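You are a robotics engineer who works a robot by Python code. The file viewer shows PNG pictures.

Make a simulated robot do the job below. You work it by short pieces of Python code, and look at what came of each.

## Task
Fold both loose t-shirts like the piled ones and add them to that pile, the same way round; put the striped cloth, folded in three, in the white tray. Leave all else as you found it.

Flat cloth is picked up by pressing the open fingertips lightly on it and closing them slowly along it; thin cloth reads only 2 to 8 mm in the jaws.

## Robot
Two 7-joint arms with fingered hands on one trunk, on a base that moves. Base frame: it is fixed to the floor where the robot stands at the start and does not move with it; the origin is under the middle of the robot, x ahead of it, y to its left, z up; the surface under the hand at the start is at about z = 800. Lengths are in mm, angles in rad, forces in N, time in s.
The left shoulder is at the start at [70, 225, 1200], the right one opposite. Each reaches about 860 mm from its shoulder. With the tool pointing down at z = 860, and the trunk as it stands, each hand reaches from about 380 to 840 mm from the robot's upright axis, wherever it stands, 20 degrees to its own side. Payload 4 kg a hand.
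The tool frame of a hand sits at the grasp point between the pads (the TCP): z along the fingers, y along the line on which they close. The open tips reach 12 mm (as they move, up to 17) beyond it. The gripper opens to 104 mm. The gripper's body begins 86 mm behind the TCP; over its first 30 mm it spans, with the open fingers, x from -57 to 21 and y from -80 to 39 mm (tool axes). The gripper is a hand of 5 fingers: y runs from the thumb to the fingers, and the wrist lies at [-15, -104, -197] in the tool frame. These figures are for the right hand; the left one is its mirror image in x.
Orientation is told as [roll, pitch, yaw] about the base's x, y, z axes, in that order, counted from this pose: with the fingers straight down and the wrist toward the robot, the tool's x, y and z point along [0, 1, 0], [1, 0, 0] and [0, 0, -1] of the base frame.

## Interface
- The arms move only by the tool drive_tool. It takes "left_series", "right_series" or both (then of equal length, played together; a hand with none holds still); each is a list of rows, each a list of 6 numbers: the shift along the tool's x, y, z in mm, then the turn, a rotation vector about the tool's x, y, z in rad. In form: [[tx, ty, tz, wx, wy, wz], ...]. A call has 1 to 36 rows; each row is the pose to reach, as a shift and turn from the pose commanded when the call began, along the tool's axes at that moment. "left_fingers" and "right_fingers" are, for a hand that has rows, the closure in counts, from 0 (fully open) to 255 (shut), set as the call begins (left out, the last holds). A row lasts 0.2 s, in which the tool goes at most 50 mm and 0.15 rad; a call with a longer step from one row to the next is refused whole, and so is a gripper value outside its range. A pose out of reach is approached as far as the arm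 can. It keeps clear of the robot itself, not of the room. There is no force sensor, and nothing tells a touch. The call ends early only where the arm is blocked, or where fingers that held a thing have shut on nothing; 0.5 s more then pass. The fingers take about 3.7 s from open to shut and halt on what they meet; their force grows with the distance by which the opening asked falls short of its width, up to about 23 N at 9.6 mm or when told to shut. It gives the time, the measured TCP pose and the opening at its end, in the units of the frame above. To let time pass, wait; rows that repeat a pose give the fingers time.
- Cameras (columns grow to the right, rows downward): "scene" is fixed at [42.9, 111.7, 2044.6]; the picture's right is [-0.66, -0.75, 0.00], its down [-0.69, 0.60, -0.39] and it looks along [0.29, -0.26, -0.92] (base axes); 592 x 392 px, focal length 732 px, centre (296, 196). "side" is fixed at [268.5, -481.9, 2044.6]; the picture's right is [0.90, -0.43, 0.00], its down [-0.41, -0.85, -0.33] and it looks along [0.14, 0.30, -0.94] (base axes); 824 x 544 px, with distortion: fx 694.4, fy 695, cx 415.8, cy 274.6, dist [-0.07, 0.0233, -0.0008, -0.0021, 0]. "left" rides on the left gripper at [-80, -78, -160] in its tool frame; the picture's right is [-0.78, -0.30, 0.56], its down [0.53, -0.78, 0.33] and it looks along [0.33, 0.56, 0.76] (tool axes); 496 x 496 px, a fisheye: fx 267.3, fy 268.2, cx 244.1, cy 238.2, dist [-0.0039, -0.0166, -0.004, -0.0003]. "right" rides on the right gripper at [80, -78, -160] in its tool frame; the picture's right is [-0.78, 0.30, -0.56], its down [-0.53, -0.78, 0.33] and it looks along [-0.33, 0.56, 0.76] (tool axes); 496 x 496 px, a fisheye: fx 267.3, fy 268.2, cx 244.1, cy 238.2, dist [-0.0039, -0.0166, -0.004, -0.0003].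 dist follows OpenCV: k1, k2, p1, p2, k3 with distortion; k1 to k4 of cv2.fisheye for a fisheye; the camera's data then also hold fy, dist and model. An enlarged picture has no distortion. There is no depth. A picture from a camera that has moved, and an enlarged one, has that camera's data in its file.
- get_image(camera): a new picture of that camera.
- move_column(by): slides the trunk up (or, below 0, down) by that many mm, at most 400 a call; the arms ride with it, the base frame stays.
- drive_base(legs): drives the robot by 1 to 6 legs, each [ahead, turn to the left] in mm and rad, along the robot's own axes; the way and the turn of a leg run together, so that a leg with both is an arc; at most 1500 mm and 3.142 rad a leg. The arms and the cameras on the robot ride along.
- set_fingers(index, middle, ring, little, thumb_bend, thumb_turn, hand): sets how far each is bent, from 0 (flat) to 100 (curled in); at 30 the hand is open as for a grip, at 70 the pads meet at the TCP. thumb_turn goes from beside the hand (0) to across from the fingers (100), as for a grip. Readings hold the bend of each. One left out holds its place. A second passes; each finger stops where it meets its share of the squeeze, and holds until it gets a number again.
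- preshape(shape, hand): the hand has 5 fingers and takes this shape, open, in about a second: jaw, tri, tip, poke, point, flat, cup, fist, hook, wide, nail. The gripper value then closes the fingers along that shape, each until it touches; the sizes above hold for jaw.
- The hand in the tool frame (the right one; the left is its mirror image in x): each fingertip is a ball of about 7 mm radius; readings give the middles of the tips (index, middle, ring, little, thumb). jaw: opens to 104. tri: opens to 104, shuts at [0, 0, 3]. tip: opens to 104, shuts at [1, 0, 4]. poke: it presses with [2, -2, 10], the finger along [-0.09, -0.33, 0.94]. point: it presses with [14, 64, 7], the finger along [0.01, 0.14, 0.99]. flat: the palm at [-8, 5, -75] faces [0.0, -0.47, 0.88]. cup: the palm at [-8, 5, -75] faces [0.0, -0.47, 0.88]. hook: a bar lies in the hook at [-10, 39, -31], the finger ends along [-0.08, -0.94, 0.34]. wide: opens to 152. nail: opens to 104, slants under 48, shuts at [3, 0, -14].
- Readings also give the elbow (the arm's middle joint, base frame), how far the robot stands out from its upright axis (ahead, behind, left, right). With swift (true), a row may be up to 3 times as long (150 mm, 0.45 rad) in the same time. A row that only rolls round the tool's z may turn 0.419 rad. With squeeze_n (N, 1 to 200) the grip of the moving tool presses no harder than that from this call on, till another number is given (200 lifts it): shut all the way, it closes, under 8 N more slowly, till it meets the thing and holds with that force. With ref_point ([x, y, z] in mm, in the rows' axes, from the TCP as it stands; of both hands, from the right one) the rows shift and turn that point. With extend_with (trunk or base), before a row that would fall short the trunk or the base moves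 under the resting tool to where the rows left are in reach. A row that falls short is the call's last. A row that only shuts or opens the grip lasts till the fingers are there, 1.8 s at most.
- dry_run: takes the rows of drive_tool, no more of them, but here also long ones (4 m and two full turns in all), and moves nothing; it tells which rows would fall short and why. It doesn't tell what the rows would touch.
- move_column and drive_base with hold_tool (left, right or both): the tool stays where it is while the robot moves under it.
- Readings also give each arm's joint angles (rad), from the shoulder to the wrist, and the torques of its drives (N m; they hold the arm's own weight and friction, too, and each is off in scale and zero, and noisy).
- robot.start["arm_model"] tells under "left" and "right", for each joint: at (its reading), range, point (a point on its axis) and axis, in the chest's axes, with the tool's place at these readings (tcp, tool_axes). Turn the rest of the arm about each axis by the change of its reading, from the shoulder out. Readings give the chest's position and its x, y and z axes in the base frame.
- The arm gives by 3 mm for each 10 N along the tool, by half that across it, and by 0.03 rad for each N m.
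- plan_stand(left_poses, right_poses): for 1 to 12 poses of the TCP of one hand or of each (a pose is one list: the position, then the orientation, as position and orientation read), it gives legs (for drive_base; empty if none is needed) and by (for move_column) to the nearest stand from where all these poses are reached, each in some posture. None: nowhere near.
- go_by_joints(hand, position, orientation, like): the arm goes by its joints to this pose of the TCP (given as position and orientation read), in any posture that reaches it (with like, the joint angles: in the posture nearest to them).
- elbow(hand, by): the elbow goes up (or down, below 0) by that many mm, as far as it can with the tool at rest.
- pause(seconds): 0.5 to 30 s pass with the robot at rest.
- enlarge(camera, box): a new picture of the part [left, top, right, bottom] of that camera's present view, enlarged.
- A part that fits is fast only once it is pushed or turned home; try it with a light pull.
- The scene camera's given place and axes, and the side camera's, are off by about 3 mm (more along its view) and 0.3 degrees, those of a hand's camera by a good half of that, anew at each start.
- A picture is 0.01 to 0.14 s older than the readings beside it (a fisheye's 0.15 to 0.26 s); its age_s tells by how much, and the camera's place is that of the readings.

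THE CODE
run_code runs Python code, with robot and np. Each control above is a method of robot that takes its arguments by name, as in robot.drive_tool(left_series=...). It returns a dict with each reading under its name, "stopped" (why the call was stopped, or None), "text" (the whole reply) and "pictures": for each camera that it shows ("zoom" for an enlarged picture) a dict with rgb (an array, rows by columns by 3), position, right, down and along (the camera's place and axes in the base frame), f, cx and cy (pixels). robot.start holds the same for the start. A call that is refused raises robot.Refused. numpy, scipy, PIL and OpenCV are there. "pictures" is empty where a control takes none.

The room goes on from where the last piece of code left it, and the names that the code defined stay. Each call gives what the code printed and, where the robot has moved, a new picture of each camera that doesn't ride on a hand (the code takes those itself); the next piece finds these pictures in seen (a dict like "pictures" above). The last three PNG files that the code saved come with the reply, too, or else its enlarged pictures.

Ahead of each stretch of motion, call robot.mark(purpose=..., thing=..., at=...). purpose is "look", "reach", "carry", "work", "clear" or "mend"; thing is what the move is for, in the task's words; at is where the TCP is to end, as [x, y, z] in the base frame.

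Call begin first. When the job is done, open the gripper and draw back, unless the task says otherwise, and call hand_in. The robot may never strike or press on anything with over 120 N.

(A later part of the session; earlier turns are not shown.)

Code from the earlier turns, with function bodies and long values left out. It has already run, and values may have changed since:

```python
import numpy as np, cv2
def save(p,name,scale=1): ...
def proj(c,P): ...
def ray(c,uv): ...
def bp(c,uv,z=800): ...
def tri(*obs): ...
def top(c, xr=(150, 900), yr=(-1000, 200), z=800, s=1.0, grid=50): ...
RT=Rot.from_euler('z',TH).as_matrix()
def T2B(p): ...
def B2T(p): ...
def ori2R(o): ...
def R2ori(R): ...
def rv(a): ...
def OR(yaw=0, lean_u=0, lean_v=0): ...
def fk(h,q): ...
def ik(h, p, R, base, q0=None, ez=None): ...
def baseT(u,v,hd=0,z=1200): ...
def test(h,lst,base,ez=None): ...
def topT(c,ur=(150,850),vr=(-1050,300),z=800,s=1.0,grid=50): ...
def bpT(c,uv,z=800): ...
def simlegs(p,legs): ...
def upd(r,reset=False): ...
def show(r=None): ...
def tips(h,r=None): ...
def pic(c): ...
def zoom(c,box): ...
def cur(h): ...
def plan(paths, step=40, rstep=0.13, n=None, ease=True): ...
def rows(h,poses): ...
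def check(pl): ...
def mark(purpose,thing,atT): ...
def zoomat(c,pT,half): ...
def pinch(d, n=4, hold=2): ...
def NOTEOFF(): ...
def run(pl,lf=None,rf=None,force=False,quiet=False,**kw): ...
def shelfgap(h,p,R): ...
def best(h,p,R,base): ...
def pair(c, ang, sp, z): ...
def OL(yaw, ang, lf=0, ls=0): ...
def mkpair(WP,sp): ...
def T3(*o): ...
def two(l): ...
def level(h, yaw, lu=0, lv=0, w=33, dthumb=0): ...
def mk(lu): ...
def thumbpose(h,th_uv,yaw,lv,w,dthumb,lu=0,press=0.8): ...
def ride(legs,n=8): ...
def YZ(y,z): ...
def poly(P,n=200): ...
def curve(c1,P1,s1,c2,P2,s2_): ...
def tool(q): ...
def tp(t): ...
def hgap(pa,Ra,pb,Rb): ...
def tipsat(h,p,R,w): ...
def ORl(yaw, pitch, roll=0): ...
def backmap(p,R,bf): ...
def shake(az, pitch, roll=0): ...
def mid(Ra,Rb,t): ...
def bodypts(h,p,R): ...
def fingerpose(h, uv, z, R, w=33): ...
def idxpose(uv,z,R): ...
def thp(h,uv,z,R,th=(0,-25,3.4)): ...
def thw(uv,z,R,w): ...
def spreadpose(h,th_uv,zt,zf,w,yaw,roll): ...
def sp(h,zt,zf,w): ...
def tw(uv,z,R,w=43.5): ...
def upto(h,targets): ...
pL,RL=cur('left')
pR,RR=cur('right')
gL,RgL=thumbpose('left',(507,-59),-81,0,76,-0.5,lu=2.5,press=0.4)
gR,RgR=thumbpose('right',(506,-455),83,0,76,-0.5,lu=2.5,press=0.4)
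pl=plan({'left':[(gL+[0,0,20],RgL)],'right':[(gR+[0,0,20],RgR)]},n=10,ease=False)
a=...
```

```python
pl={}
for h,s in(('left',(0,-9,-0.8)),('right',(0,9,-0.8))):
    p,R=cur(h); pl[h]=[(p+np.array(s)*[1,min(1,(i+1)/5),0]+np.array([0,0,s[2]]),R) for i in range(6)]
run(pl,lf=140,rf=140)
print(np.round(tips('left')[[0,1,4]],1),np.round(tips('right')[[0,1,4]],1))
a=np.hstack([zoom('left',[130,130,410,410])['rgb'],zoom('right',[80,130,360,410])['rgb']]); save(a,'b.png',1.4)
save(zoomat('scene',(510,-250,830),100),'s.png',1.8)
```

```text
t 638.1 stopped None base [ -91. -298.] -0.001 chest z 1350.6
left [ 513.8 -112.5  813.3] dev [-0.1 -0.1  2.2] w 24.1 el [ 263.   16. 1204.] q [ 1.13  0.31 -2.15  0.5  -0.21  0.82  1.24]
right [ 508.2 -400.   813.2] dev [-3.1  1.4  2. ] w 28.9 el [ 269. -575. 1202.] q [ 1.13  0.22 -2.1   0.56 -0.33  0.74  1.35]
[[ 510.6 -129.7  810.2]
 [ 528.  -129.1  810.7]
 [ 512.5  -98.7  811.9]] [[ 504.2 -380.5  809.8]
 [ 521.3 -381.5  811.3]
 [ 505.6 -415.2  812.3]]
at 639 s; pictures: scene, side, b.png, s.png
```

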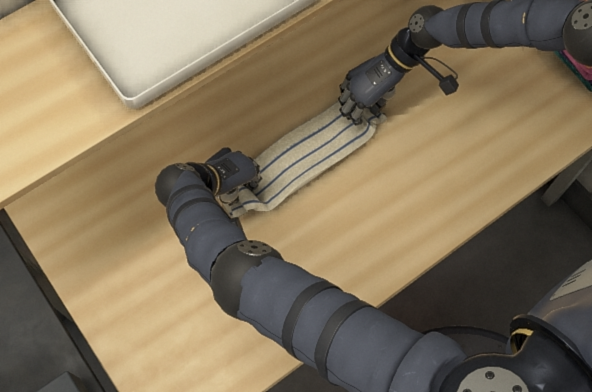

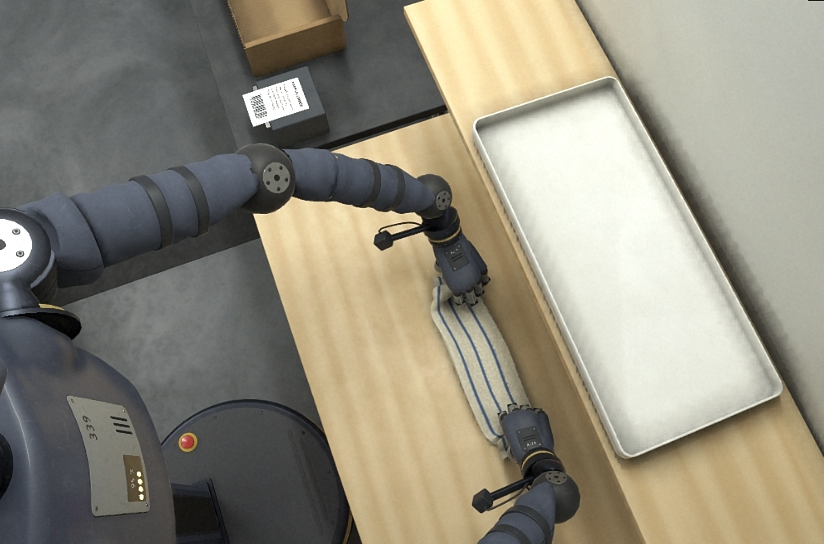

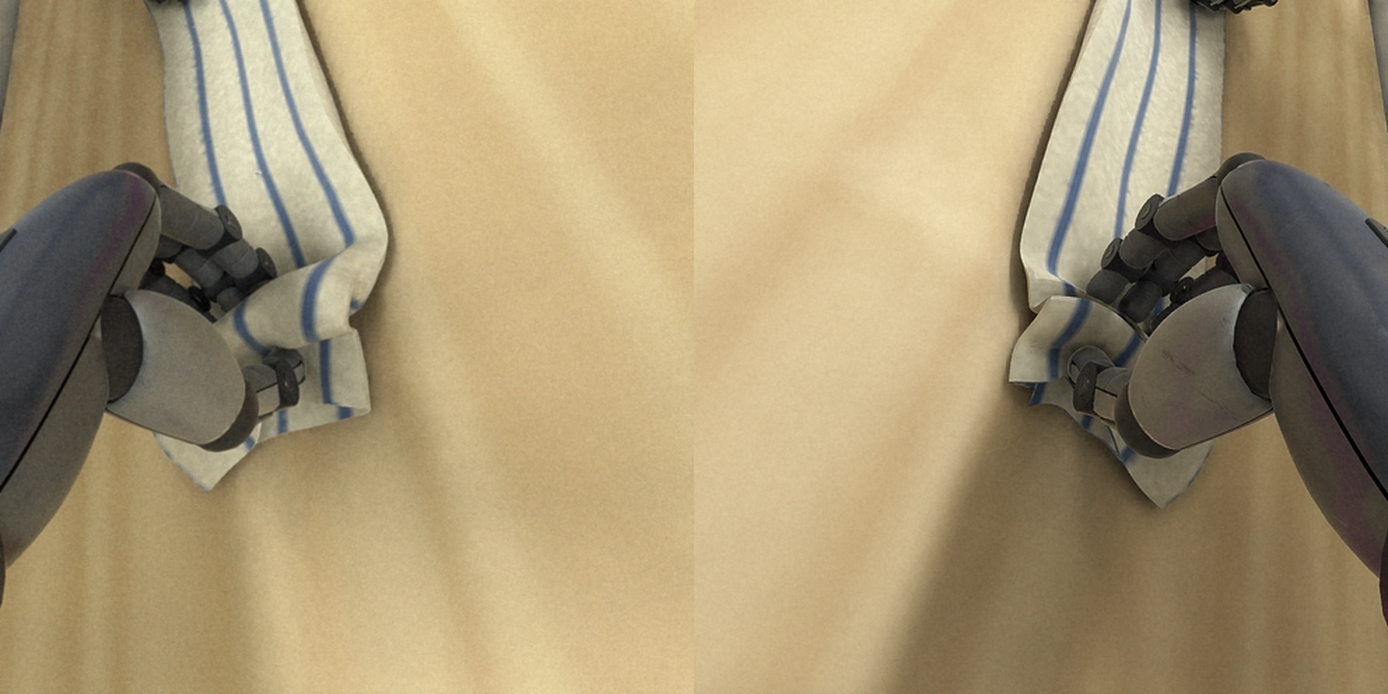

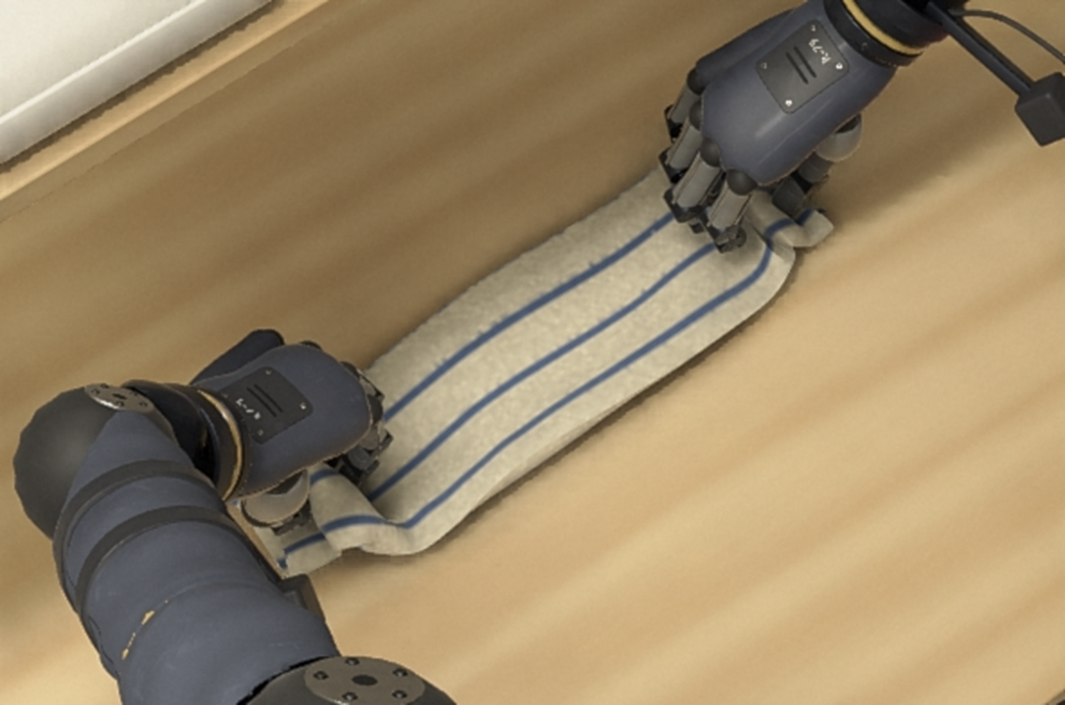

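```python
pinch({'left':(0,-4,0.8),'right':(0,4,0.8)},n=4,hold=2)
print(np.round(tips('left')[[0,1,4]],1),np.round(tips('right')[[0,1,4]],1))
pL,RL=cur('left'); pR,RR=cur('right')
mark('carry','striped cloth',(662,-384,1174))
run(plan({'left':[(pL+[-10,0,48],RL)],'right':[(pR+[-8,0,48],RR)]},step=11))
a=np.hstack([zoom('left',[130,130,410,410])['rgb'],zoom('right',[80,130,360,410])['rgb']]); save(a,'b.png',1.4)
a=topT(zoomat('side',(450,-250,803),175),(380,620),(-520,20),850,2.2,20); save(a,'t.png',1)
save(zoomat('scene',(510,-250,830),100),'s.png',1.8)
```

```text
t 640.3 stopped None base [ -91. -298.] -0.001 chest z 1350.6
left [ 514.1 -117.5  813.8] dev [ 0.2 -1.1  1.9] w 8.1 el [ 263.   13. 1203.] q [ 1.13  0.3  -2.15  0.5  -0.21  0.82  1.25]
right [ 508.5 -396.4  814.3] dev [-2.8  1.   2.3] w 9.1 el [ 268. -573. 1203.] q [ 1.13  0.22 -2.11  0.57 -0.33  0.73  1.36]
[[ 511.1 -128.8  809.3]
 [ 526.5 -125.   812.2]
 [ 512.2 -112.6  813.5]] [[ 504.1 -384.8  809.9]
 [ 522.  -385.3  811. ]
 [ 508.  -401.6  814.1]]
t 642.1 stopped None base [ -91. -298.] -0.001 chest z 1350.6
left [ 504.2 -117.1  860.3] dev [ 0.4 -0.7  0.4] w 2.2 el [ 269.   61. 1259.] q [ 1.3   0.45 -2.22  0.88 -0.26  0.67  1.36]
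right [ 500.8 -396.8  860.1] dev [-2.5  0.5  0.1] w 2.3 el [ 279. -614. 1252.] q [ 1.29  0.34 -2.17  0.9  -0.37  0.61  1.48]
at 643 s; pictures: scene, side, b.png, t.png, s.png
```

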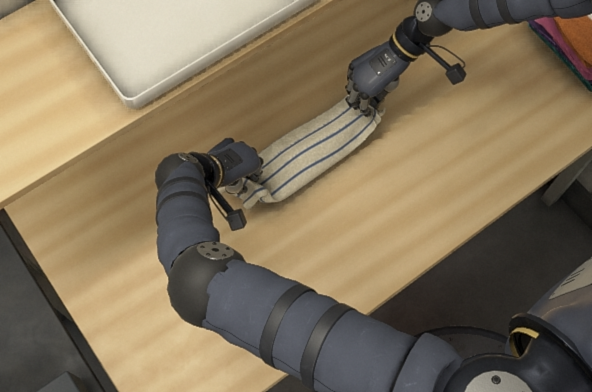

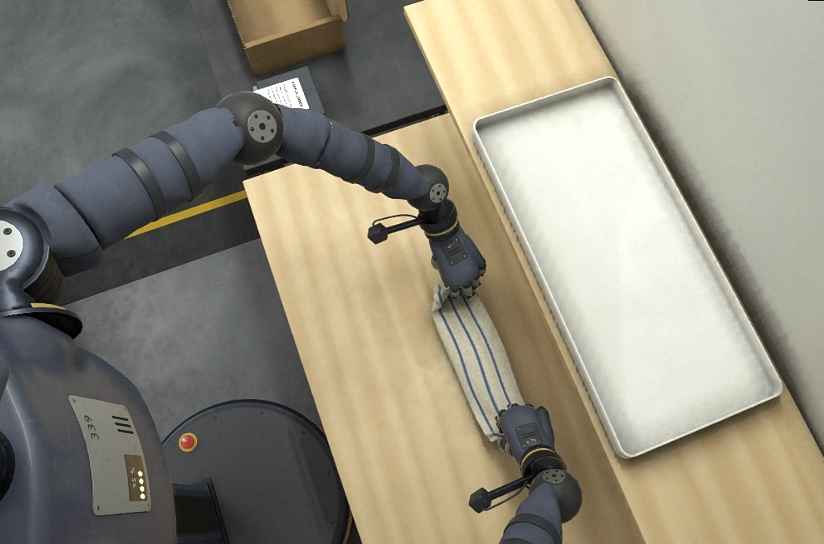

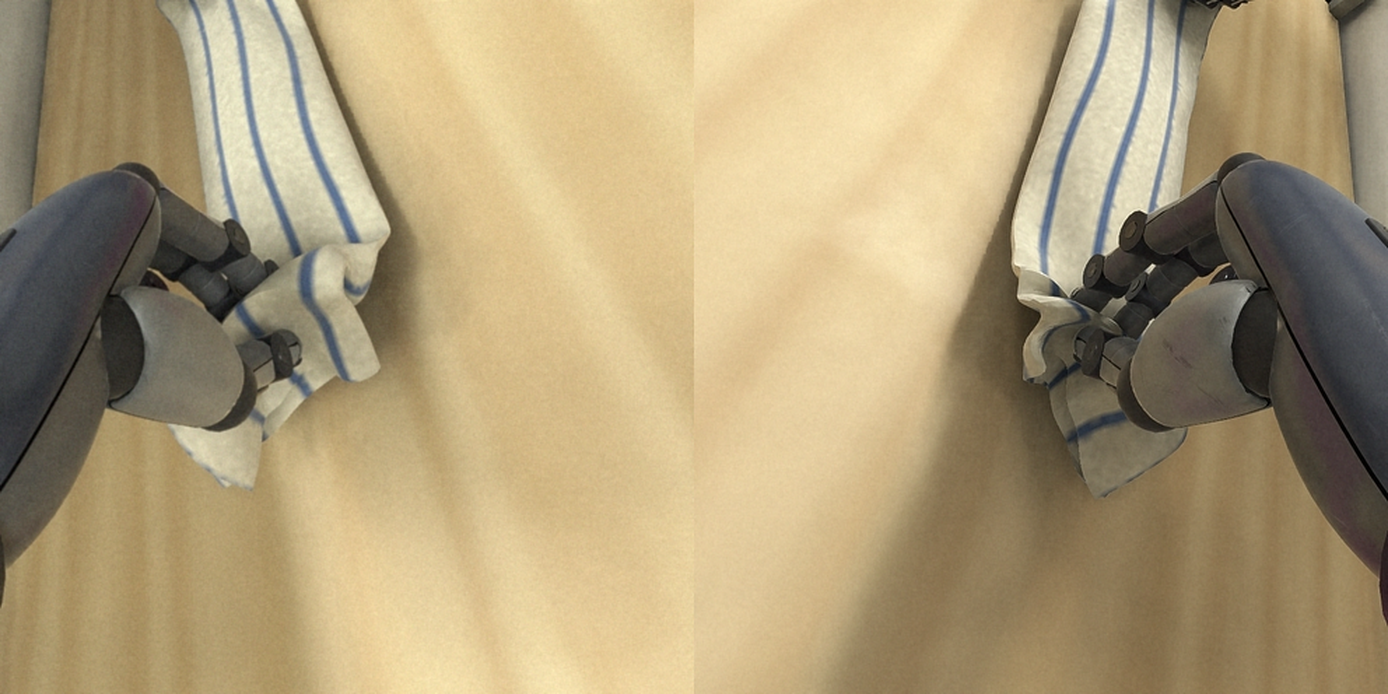

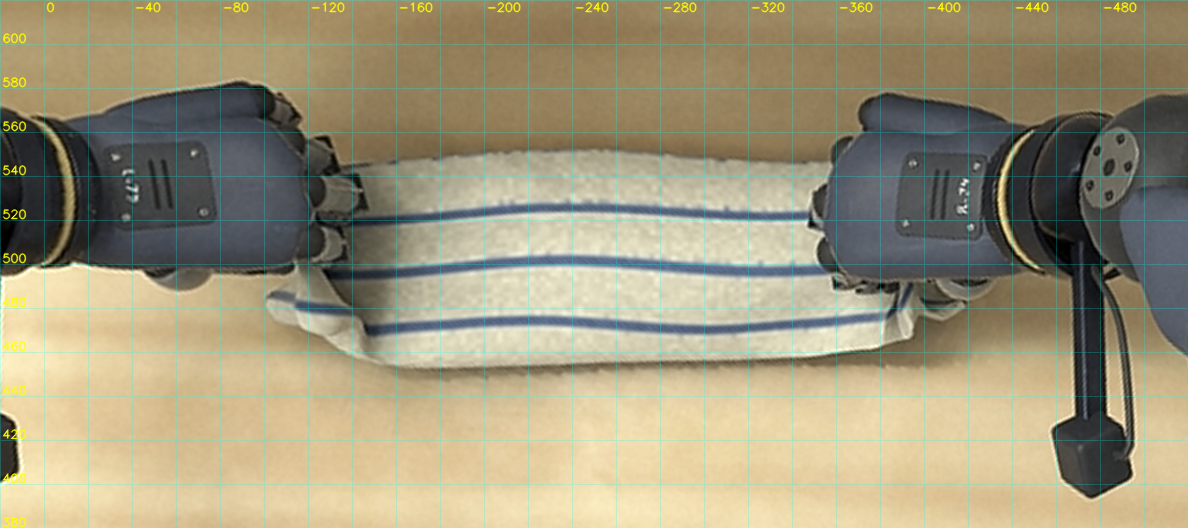

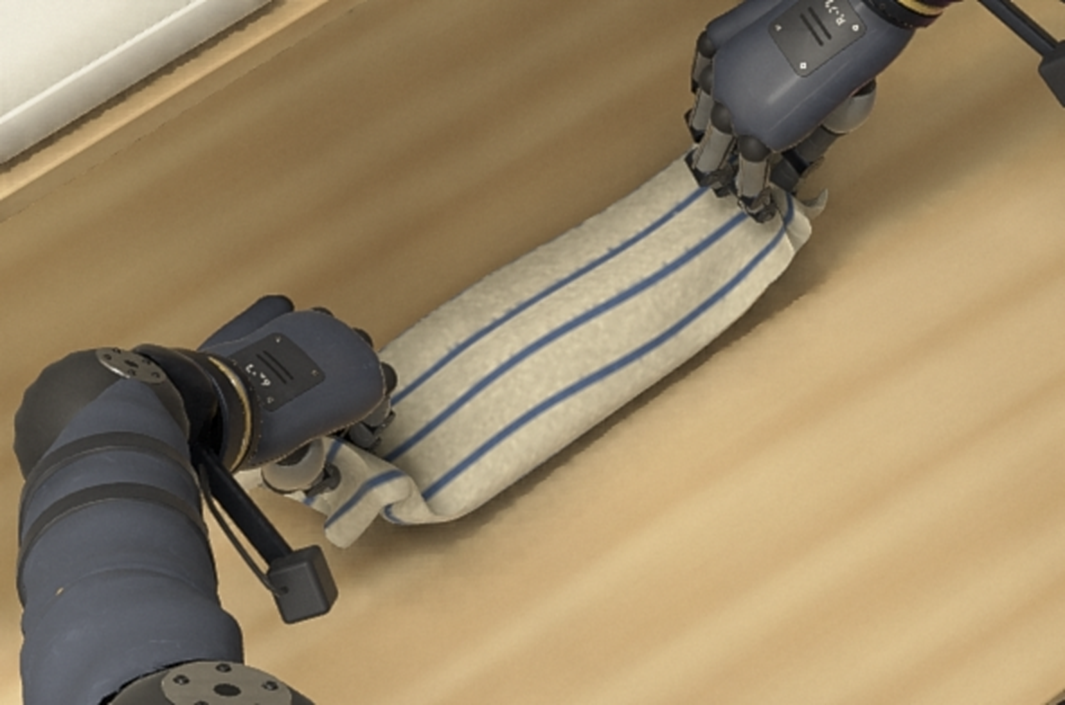

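```python
def leaned(R,d): return RT@rv([0,-np.radians(d),0])@RT.T@R
P={'left':[((478,-115,905),leaned(RgL,2)),((455,-112,965),leaned(RgL,4))],'right':[((479,-395,905),leaned(RgR,2)),((457,-392,965),leaned(RgR,4))]}
pl=plan(P,step=20)
if check(pl):
    run(pl)
    a=np.hstack([pic('left')['rgb'],pic('right')['rgb']]); save(a,'b.png',1.5)
    save(zoomat('scene',(455,-250,950),110),'s.png',1.8)
    save(zoomat('side',(455,-250,950),140),'t.png',1.2)
```

```text
left 8 rows; shelf gap 53
right 8 rows; shelf gap 50
hand gap 136
every row is in reach
t 645.8 stopped None base [ -91. -298.] -0.001 chest z 1351.0
left [ 455.2 -111.8  965.6] dev [0.2 0.2 0.6] w 0.7 el [ 236.  138. 1357.] q [ 1.65  0.72 -2.32  1.5  -0.52  0.44  1.64]
right [ 454.4 -391.7  965.3] dev [-2.6  0.3  0.3] w 2.2 el [ 273. -667. 1367.] q [ 1.67  0.51 -2.38  1.5  -0.43  0.33  1.7 ]
at 646 s; pictures: scene, side, b.png, s.png, t.png
```

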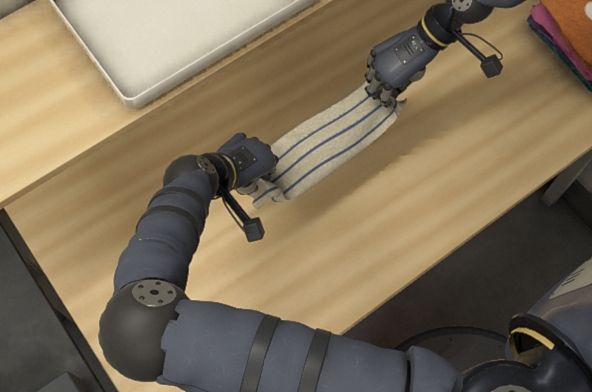

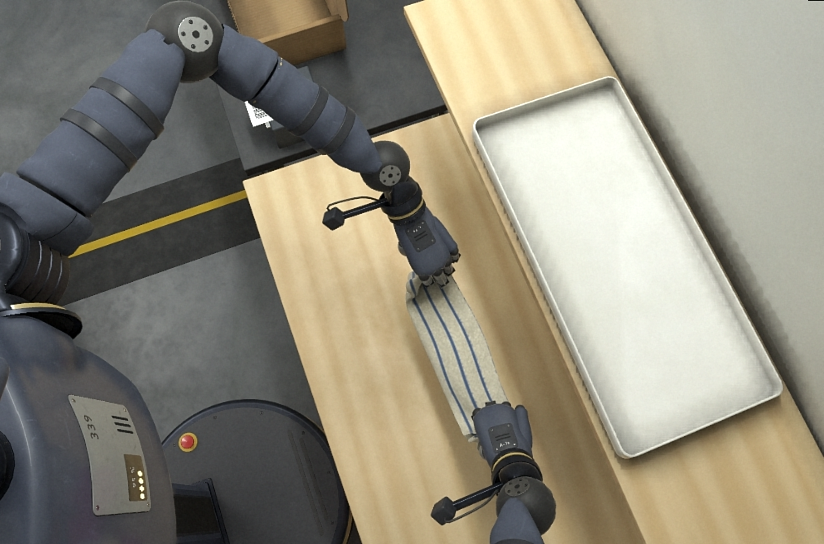

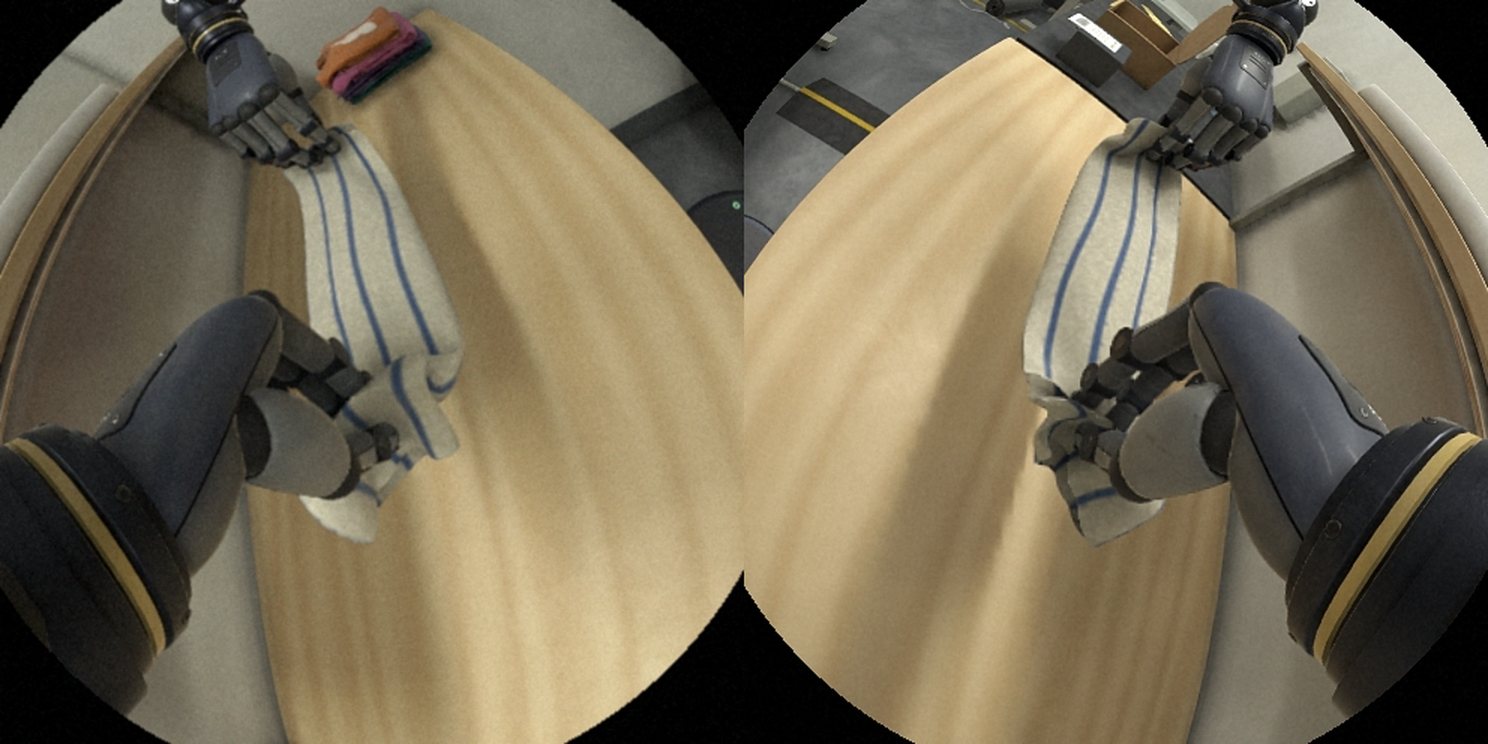

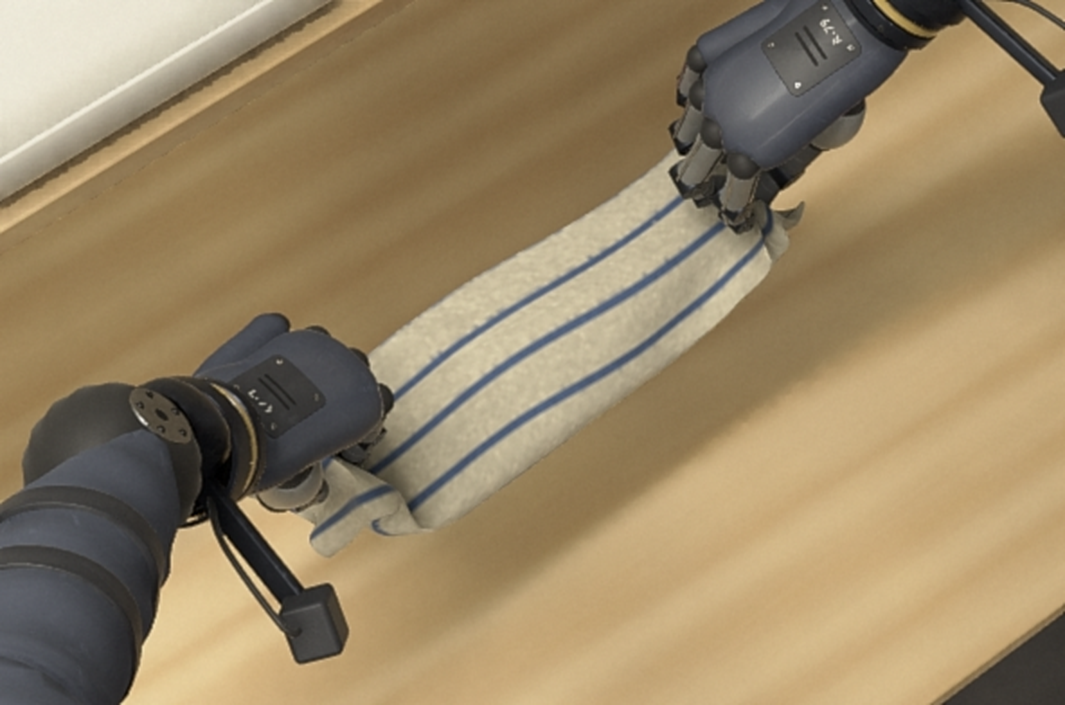

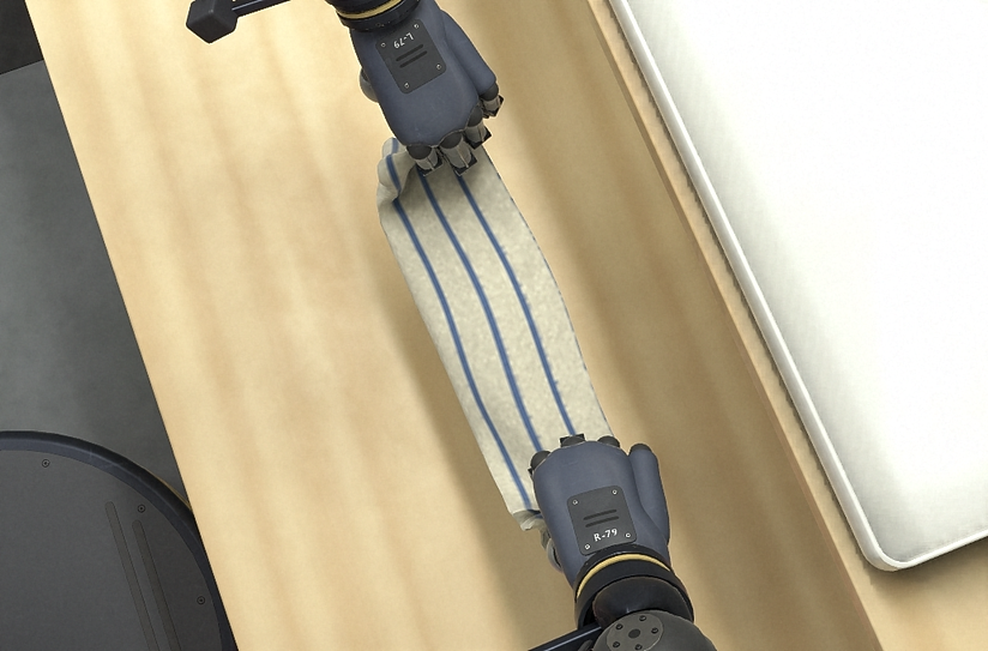

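```python
P={'left':[((452,-109,1080),leaned(RgL,6)),((458,-106,1190),leaned(RgL,9)),((500,-104,1252),leaned(RgL,12)),((590,-103,1256),leaned(RgL,15)),((655,-103,1236),leaned(RgL,16)),((662,-103,1210),leaned(RgL,16))],
   'right':[((454,-389,1080),leaned(RgR,6)),((460,-386,1190),leaned(RgR,9)),((502,-384,1252),leaned(RgR,12)),((592,-383,1256),leaned(RgR,15)),((657,-383,1236),leaned(RgR,16)),((664,-383,1210),leaned(RgR,16))]}
pl=plan(P,step=22)
print(check(pl))
print([tuple(np.round(p[[0,2]])) for p,R in pl['left']])
```

```text
left 24 rows; shelf gap 47
right 24 rows; shelf gap 46
hand gap 137
every row is in reach
True
[(np.float64(454.0), np.float64(976.0)), (np.float64(453.0), np.float64(997.0)), (np.float64(453.0), np.float64(1019.0)), (np.float64(452.0), np.float64(1040.0)), (np.float64(452.0), np.float64(1062.0)), (np.float64(452.0), np.float64(1083.0)), (np.float64(452.0), np.float64(1105.0)), (np.float64(453.0), np.float64(1127.0)), (np.float64(454.0), np.float64(1149.0)), (np.float64(456.0), np.float64(1170.0)), (np.float64(458.0), np.float64(1190.0)), (np.float64(464.0), np.float64(1212.0)), (np.float64(477.0), np.float64(1234.0)), (np.float64(492.0), np.float64(1249.0)), (np.float64(509.0), np.float64(1253.0)), (np.float64(529.0), np.float64(1254.0)), (np.float64(552.0), np.float64(1255.0)), (np.float64(575.0), np.float64(1256.0)), (np.float64(597.0), np.float64(1256.0)), (np.float64(621.0), np.float64(1252.0)), (np.float64(643.0), np.float64(1244.0)), (np.float64(656.0), np.float64(1234.0)), (np.float64(661.0), np.float64(1219.0)), (np.float64(662.0), np.float64(1210.0))]
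at 646 s; pictures: scene, side
```

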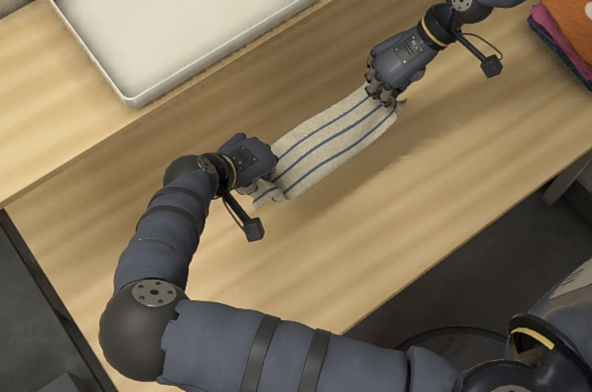

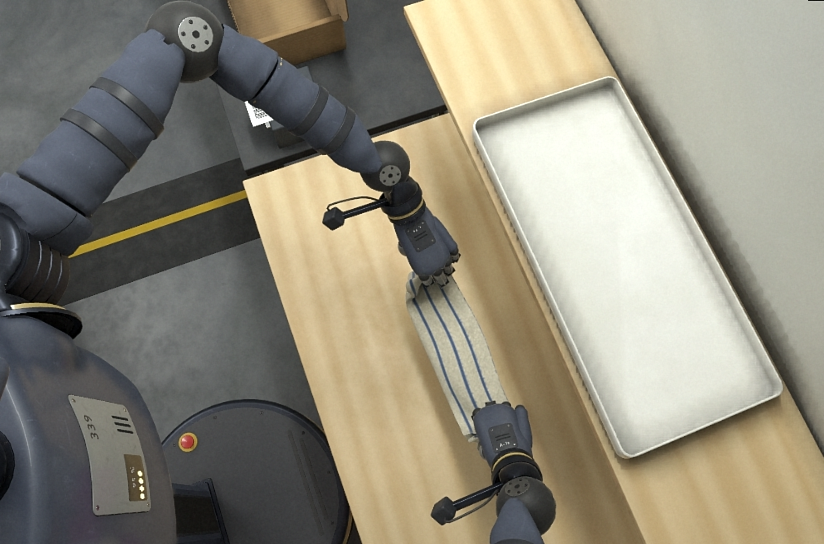

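```python
for h in P:
    P[h]=[(np.array(p,float)+[0,0,dz],R) for (p,R),dz in zip(P[h],(0,4,8,8,8,12))]
pl=plan(P,step=22)
run(pl)
a=np.hstack([pic('left')['rgb'],pic('right')['rgb']]); save(a,'b.png',1.5)
zt=zoomat('side',(680,-243,1190),205); save(topT(zt,(530,830),(-530,40),1195,2,20),'t.png',1)
```

```text
t 651.4 stopped None base [ -91. -298.] -0.001 chest z 1350.5
left [ 661.3 -102.8 1222.7] dev [-0.7  0.2  0.7] w 0.7 el [ 288.   36. 1401.] q [ 1.75  0.38 -1.91  0.57 -0.61  1.12  1.63]
right [ 661.3 -382.5 1222. ] dev [-2.7  0.5  0. ] w 2.2 el [ 300. -566. 1410.] q [ 1.78  0.2  -2.02  0.55 -0.51  1.04  1.71]
at 652 s; pictures: scene, side, b.png, t.png
```

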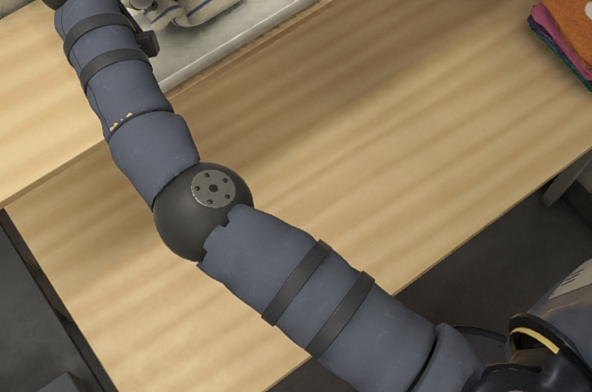

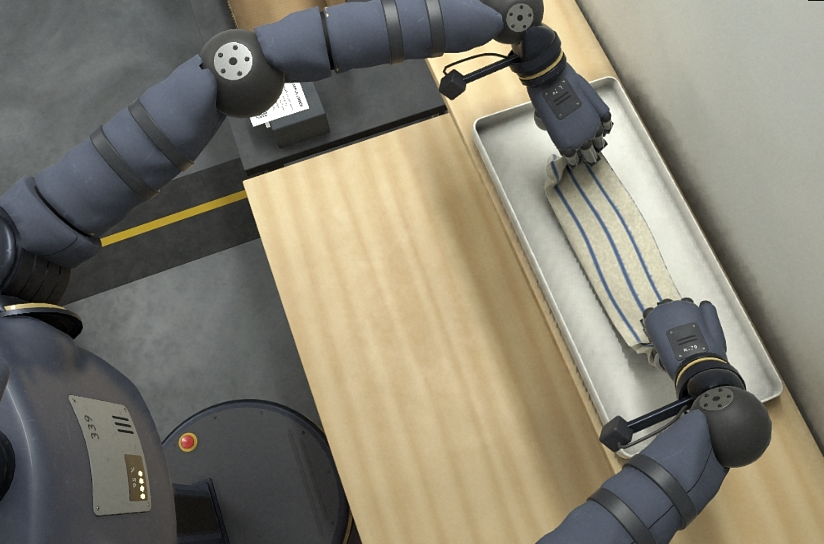

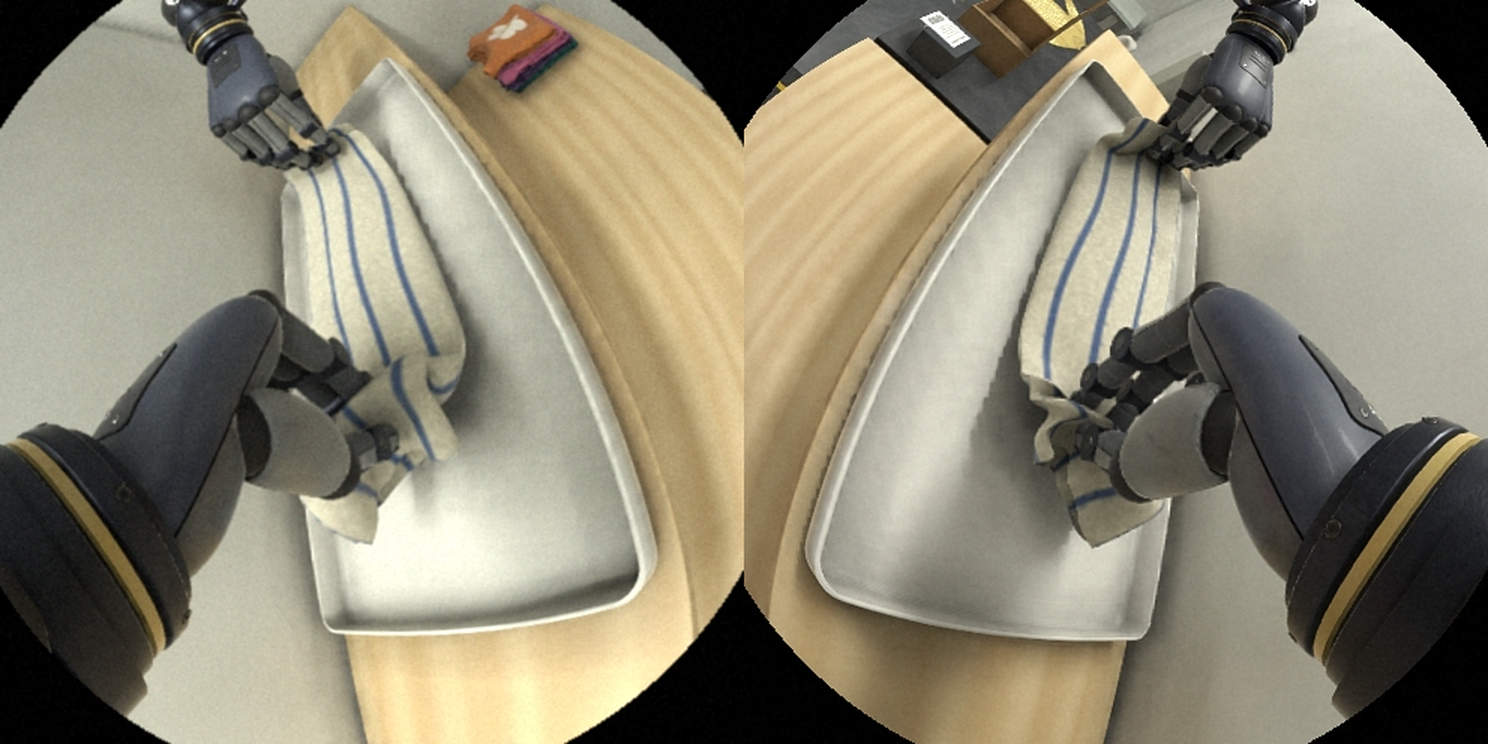

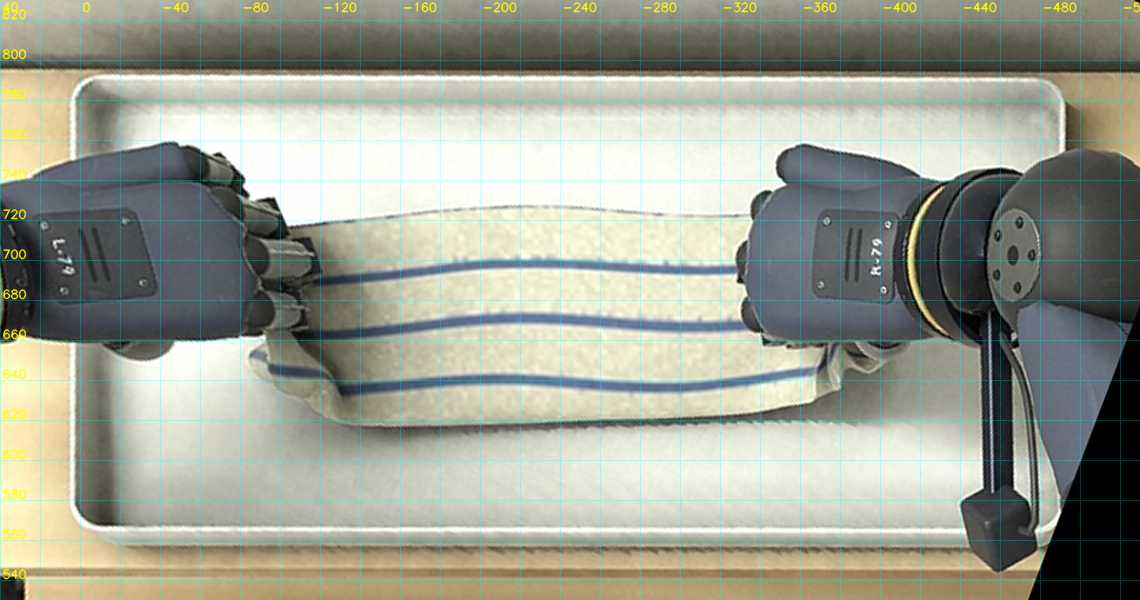

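```python
RTL=leaned(RgL,15); RTR=leaned(RgR,15)
P={'left':[((657,-103,1202),RTL),((654,-107,1190),RTL),((652,-112,1179),RTL)],'right':[((659,-383,1202),RTR),((656,-379,1190),RTR),((654,-374,1179),RTR)]}
pl=plan(P,step=8)
if check(pl):
    run(pl)
    print(np.round(tips('left')[[0,1,4]],1),np.round(tips('right')[[0,1,4]],1))
    a=np.hstack([zoom('left',[130,150,390,410])['rgb'],zoom('right',[100,150,360,410])['rgb']]); save(a,'b.png',1.4)
```

```text
left 8 rows; shelf gap 32
right 8 rows; shelf gap 31
hand gap 119
every row is in reach
t 653.7 stopped None base [ -91. -298.] -0.001 chest z 1350.7
left [ 650.8 -111.8 1181.6] dev [-1.2  0.2  2.6] w 0.0 el [ 286.   49. 1387.] q [ 1.71  0.42 -1.92  0.69 -0.62  1.03  1.65]
right [ 651.  -375.2 1182.6] dev [-3.  -1.2  3.6] w 2.0 el [ 300. -579. 1398.] q [ 1.74  0.24 -2.04  0.68 -0.53  0.93  1.73]
[[ 650.6 -124.  1176.5]
 [ 662.7 -117.8 1181.4]
 [ 647.8 -107.9 1178.4]] [[ 643.7 -364.1 1175.8]
 [ 664.4 -366.8 1181.2]
 [ 648.4 -379.4 1180.6]]
at 654 s; pictures: scene, side, b.png
```

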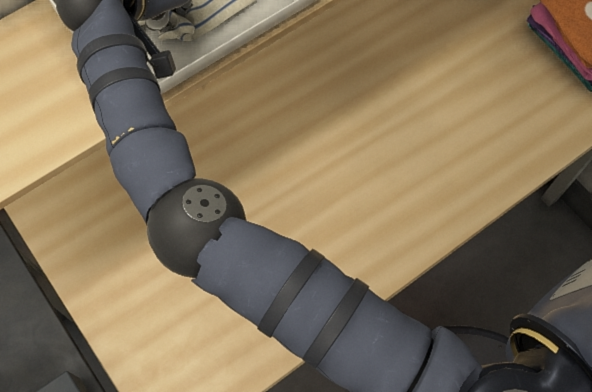

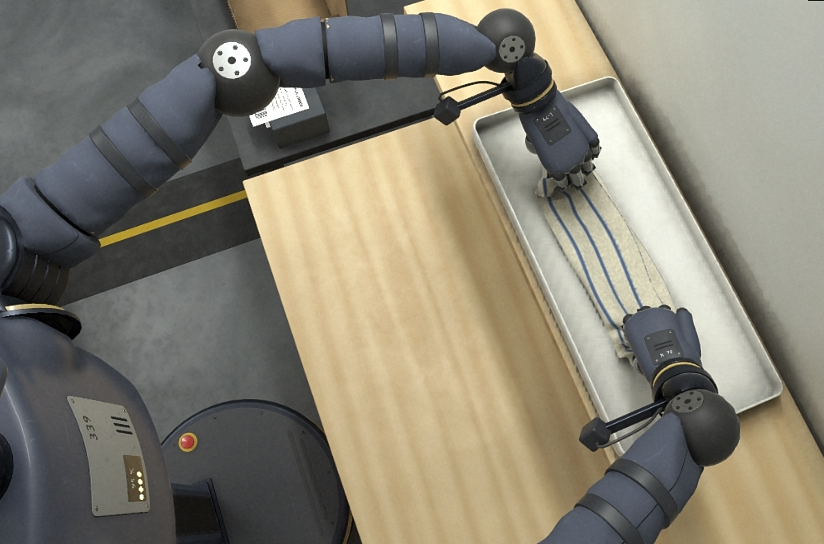

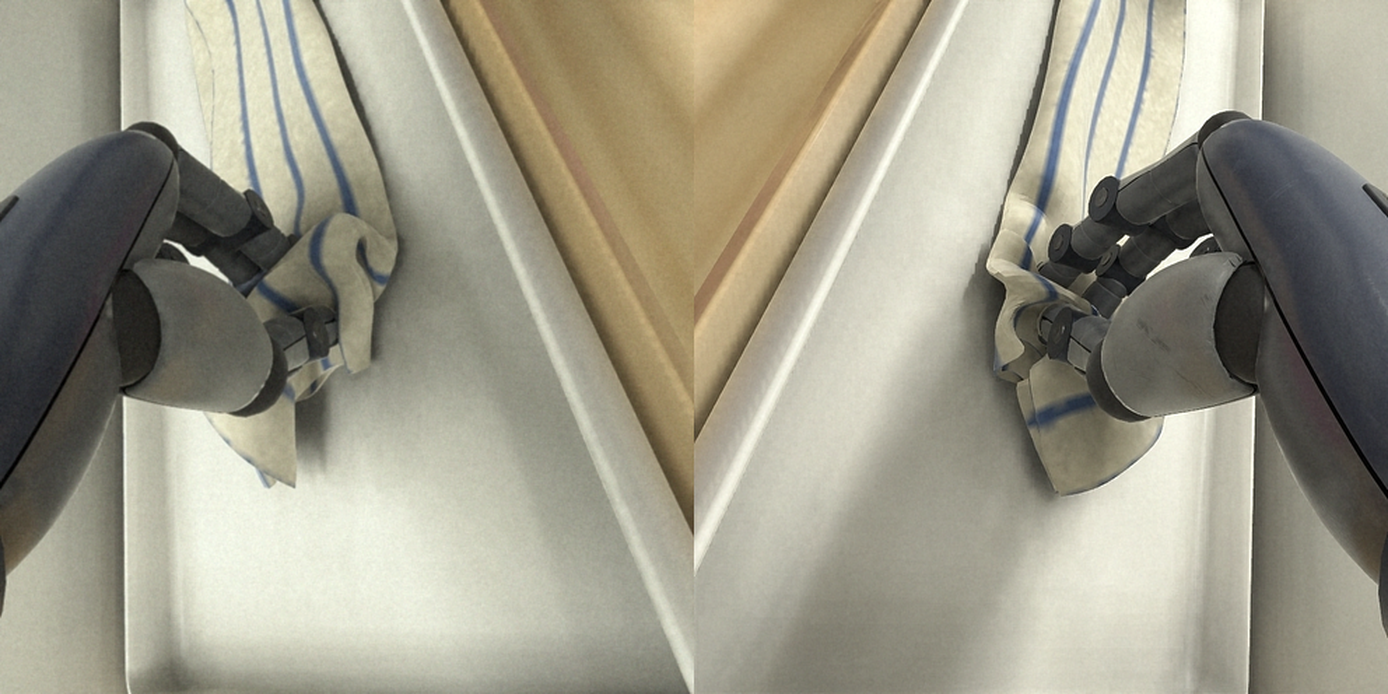

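```python
def sp2(h,th_uv,zt,zi,w,R0_):
    # tilt R0_ about the tool's x so that the thumb is at height zt and the index at zi; the thumb over th_uv
    sx=1 if h=='right' else -1; y=w/2+7.3; bq=None
    for a in np.radians(np.arange(-30,30,0.1)):
        R=R0_@rv([a,0,0]); t=B2T(R@np.array([0,-y,3.2])); f=B2T(R@np.array([6*sx,y,4.2]))
        e=abs((f[2]-t[2])-(zi-zt))
        if bq is None or e<bq[0]: bq=(e,np.array([th_uv[0],th_uv[1],zt])-t,R,a)
    return bq[1],bq[2]
print(tipsat('left',*cur('left'),0),tipsat('right',*cur('right'),0))
pl={'left':[],'right':[]}
ws=[6,11.5,17,22.5,28,33.5,39,44.5,50,55,55]
for i,w in enumerate(ws):
    dzi=min(3.0,-0.8+0.55*i)
    pl['left'].append(sp2('left',(650-0.07*w,-105+w*0.98),1175.6,1175.6+dzi,w,RTL))
    pl['right'].append(sp2('right',(652.5-0.06*w,-381-w*0.98),1175.2,1175.2+dzi,w,RTR))
for h in pl: print([np.round(p).tolist() for p,R in pl[h]][::2])
mark('work','striped cloth',pl['right'][-1][0])
if check(pl):
    run(pl,lf=119,rf=119)
    print(np.round(tips('left')[[0,1,4]],1),np.round(tips('right')[[0,1,4]],1))
    a=np.hstack([zoom('left',[130,150,390,410])['rgb'],zoom('right',[100,150,360,410])['rgb']]); save(a,'b.png',1.4)
    zt=zoomat('side',(680,-243,1190),205); save(topT(zt,(530,830),(-530,40),1175,2,20),'t.png',1)
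```

```text
[[ 649. -120. 1174.]
 [ 665. -117. 1179.]
 [ 678. -115. 1187.]
 [ 652. -105. 1176.]] [[ 650. -366. 1174.]
 [ 666. -368. 1179.]
 [ 680. -370. 1187.]
 [ 654. -381. 1176.]]
[[650.0, -109.0, 1180.0], [650.0, -104.0, 1180.0], [650.0, -98.0, 1181.0], [650.0, -93.0, 1181.0], [650.0, -88.0, 1182.0], [650.0, -85.0, 1182.0]]
[[652.0, -377.0, 1179.0], [652.0, -382.0, 1180.0], [652.0, -388.0, 1180.0], [652.0, -393.0, 1181.0], [652.0, -398.0, 1181.0], [652.0, -401.0, 1181.0]]
left 11 rows; shelf gap 33
right 11 rows; shelf gap 33
hand gap 128
every row is in reach
t 656.0 stopped None base [ -91. -298.] -0.001 chest z 1350.5
left [ 649.4  -84.7 1182.7] dev [-0.6  0.7  1.2] w 55.6 el [ 281.   62. 1383.] q [ 1.7   0.47 -1.89  0.67 -0.6   1.07  1.59]
right [ 649.3 -400.3 1181.7] dev [-2.4  0.2  0.6] w 56.2 el [ 296. -601. 1394.] q [ 1.74  0.3  -2.    0.7  -0.52  0.95  1.66]
[[ 649.6 -120.2 1179.8]
 [ 665.5 -117.9 1185. ]
 [ 645.8  -49.1 1177.4]] [[ 648.1 -364.  1179.2]
 [ 663.8 -366.1 1183.7]
 [ 646.4 -436.3 1175.8]]
at 656 s; pictures: scene, side, b.png, t.png
```

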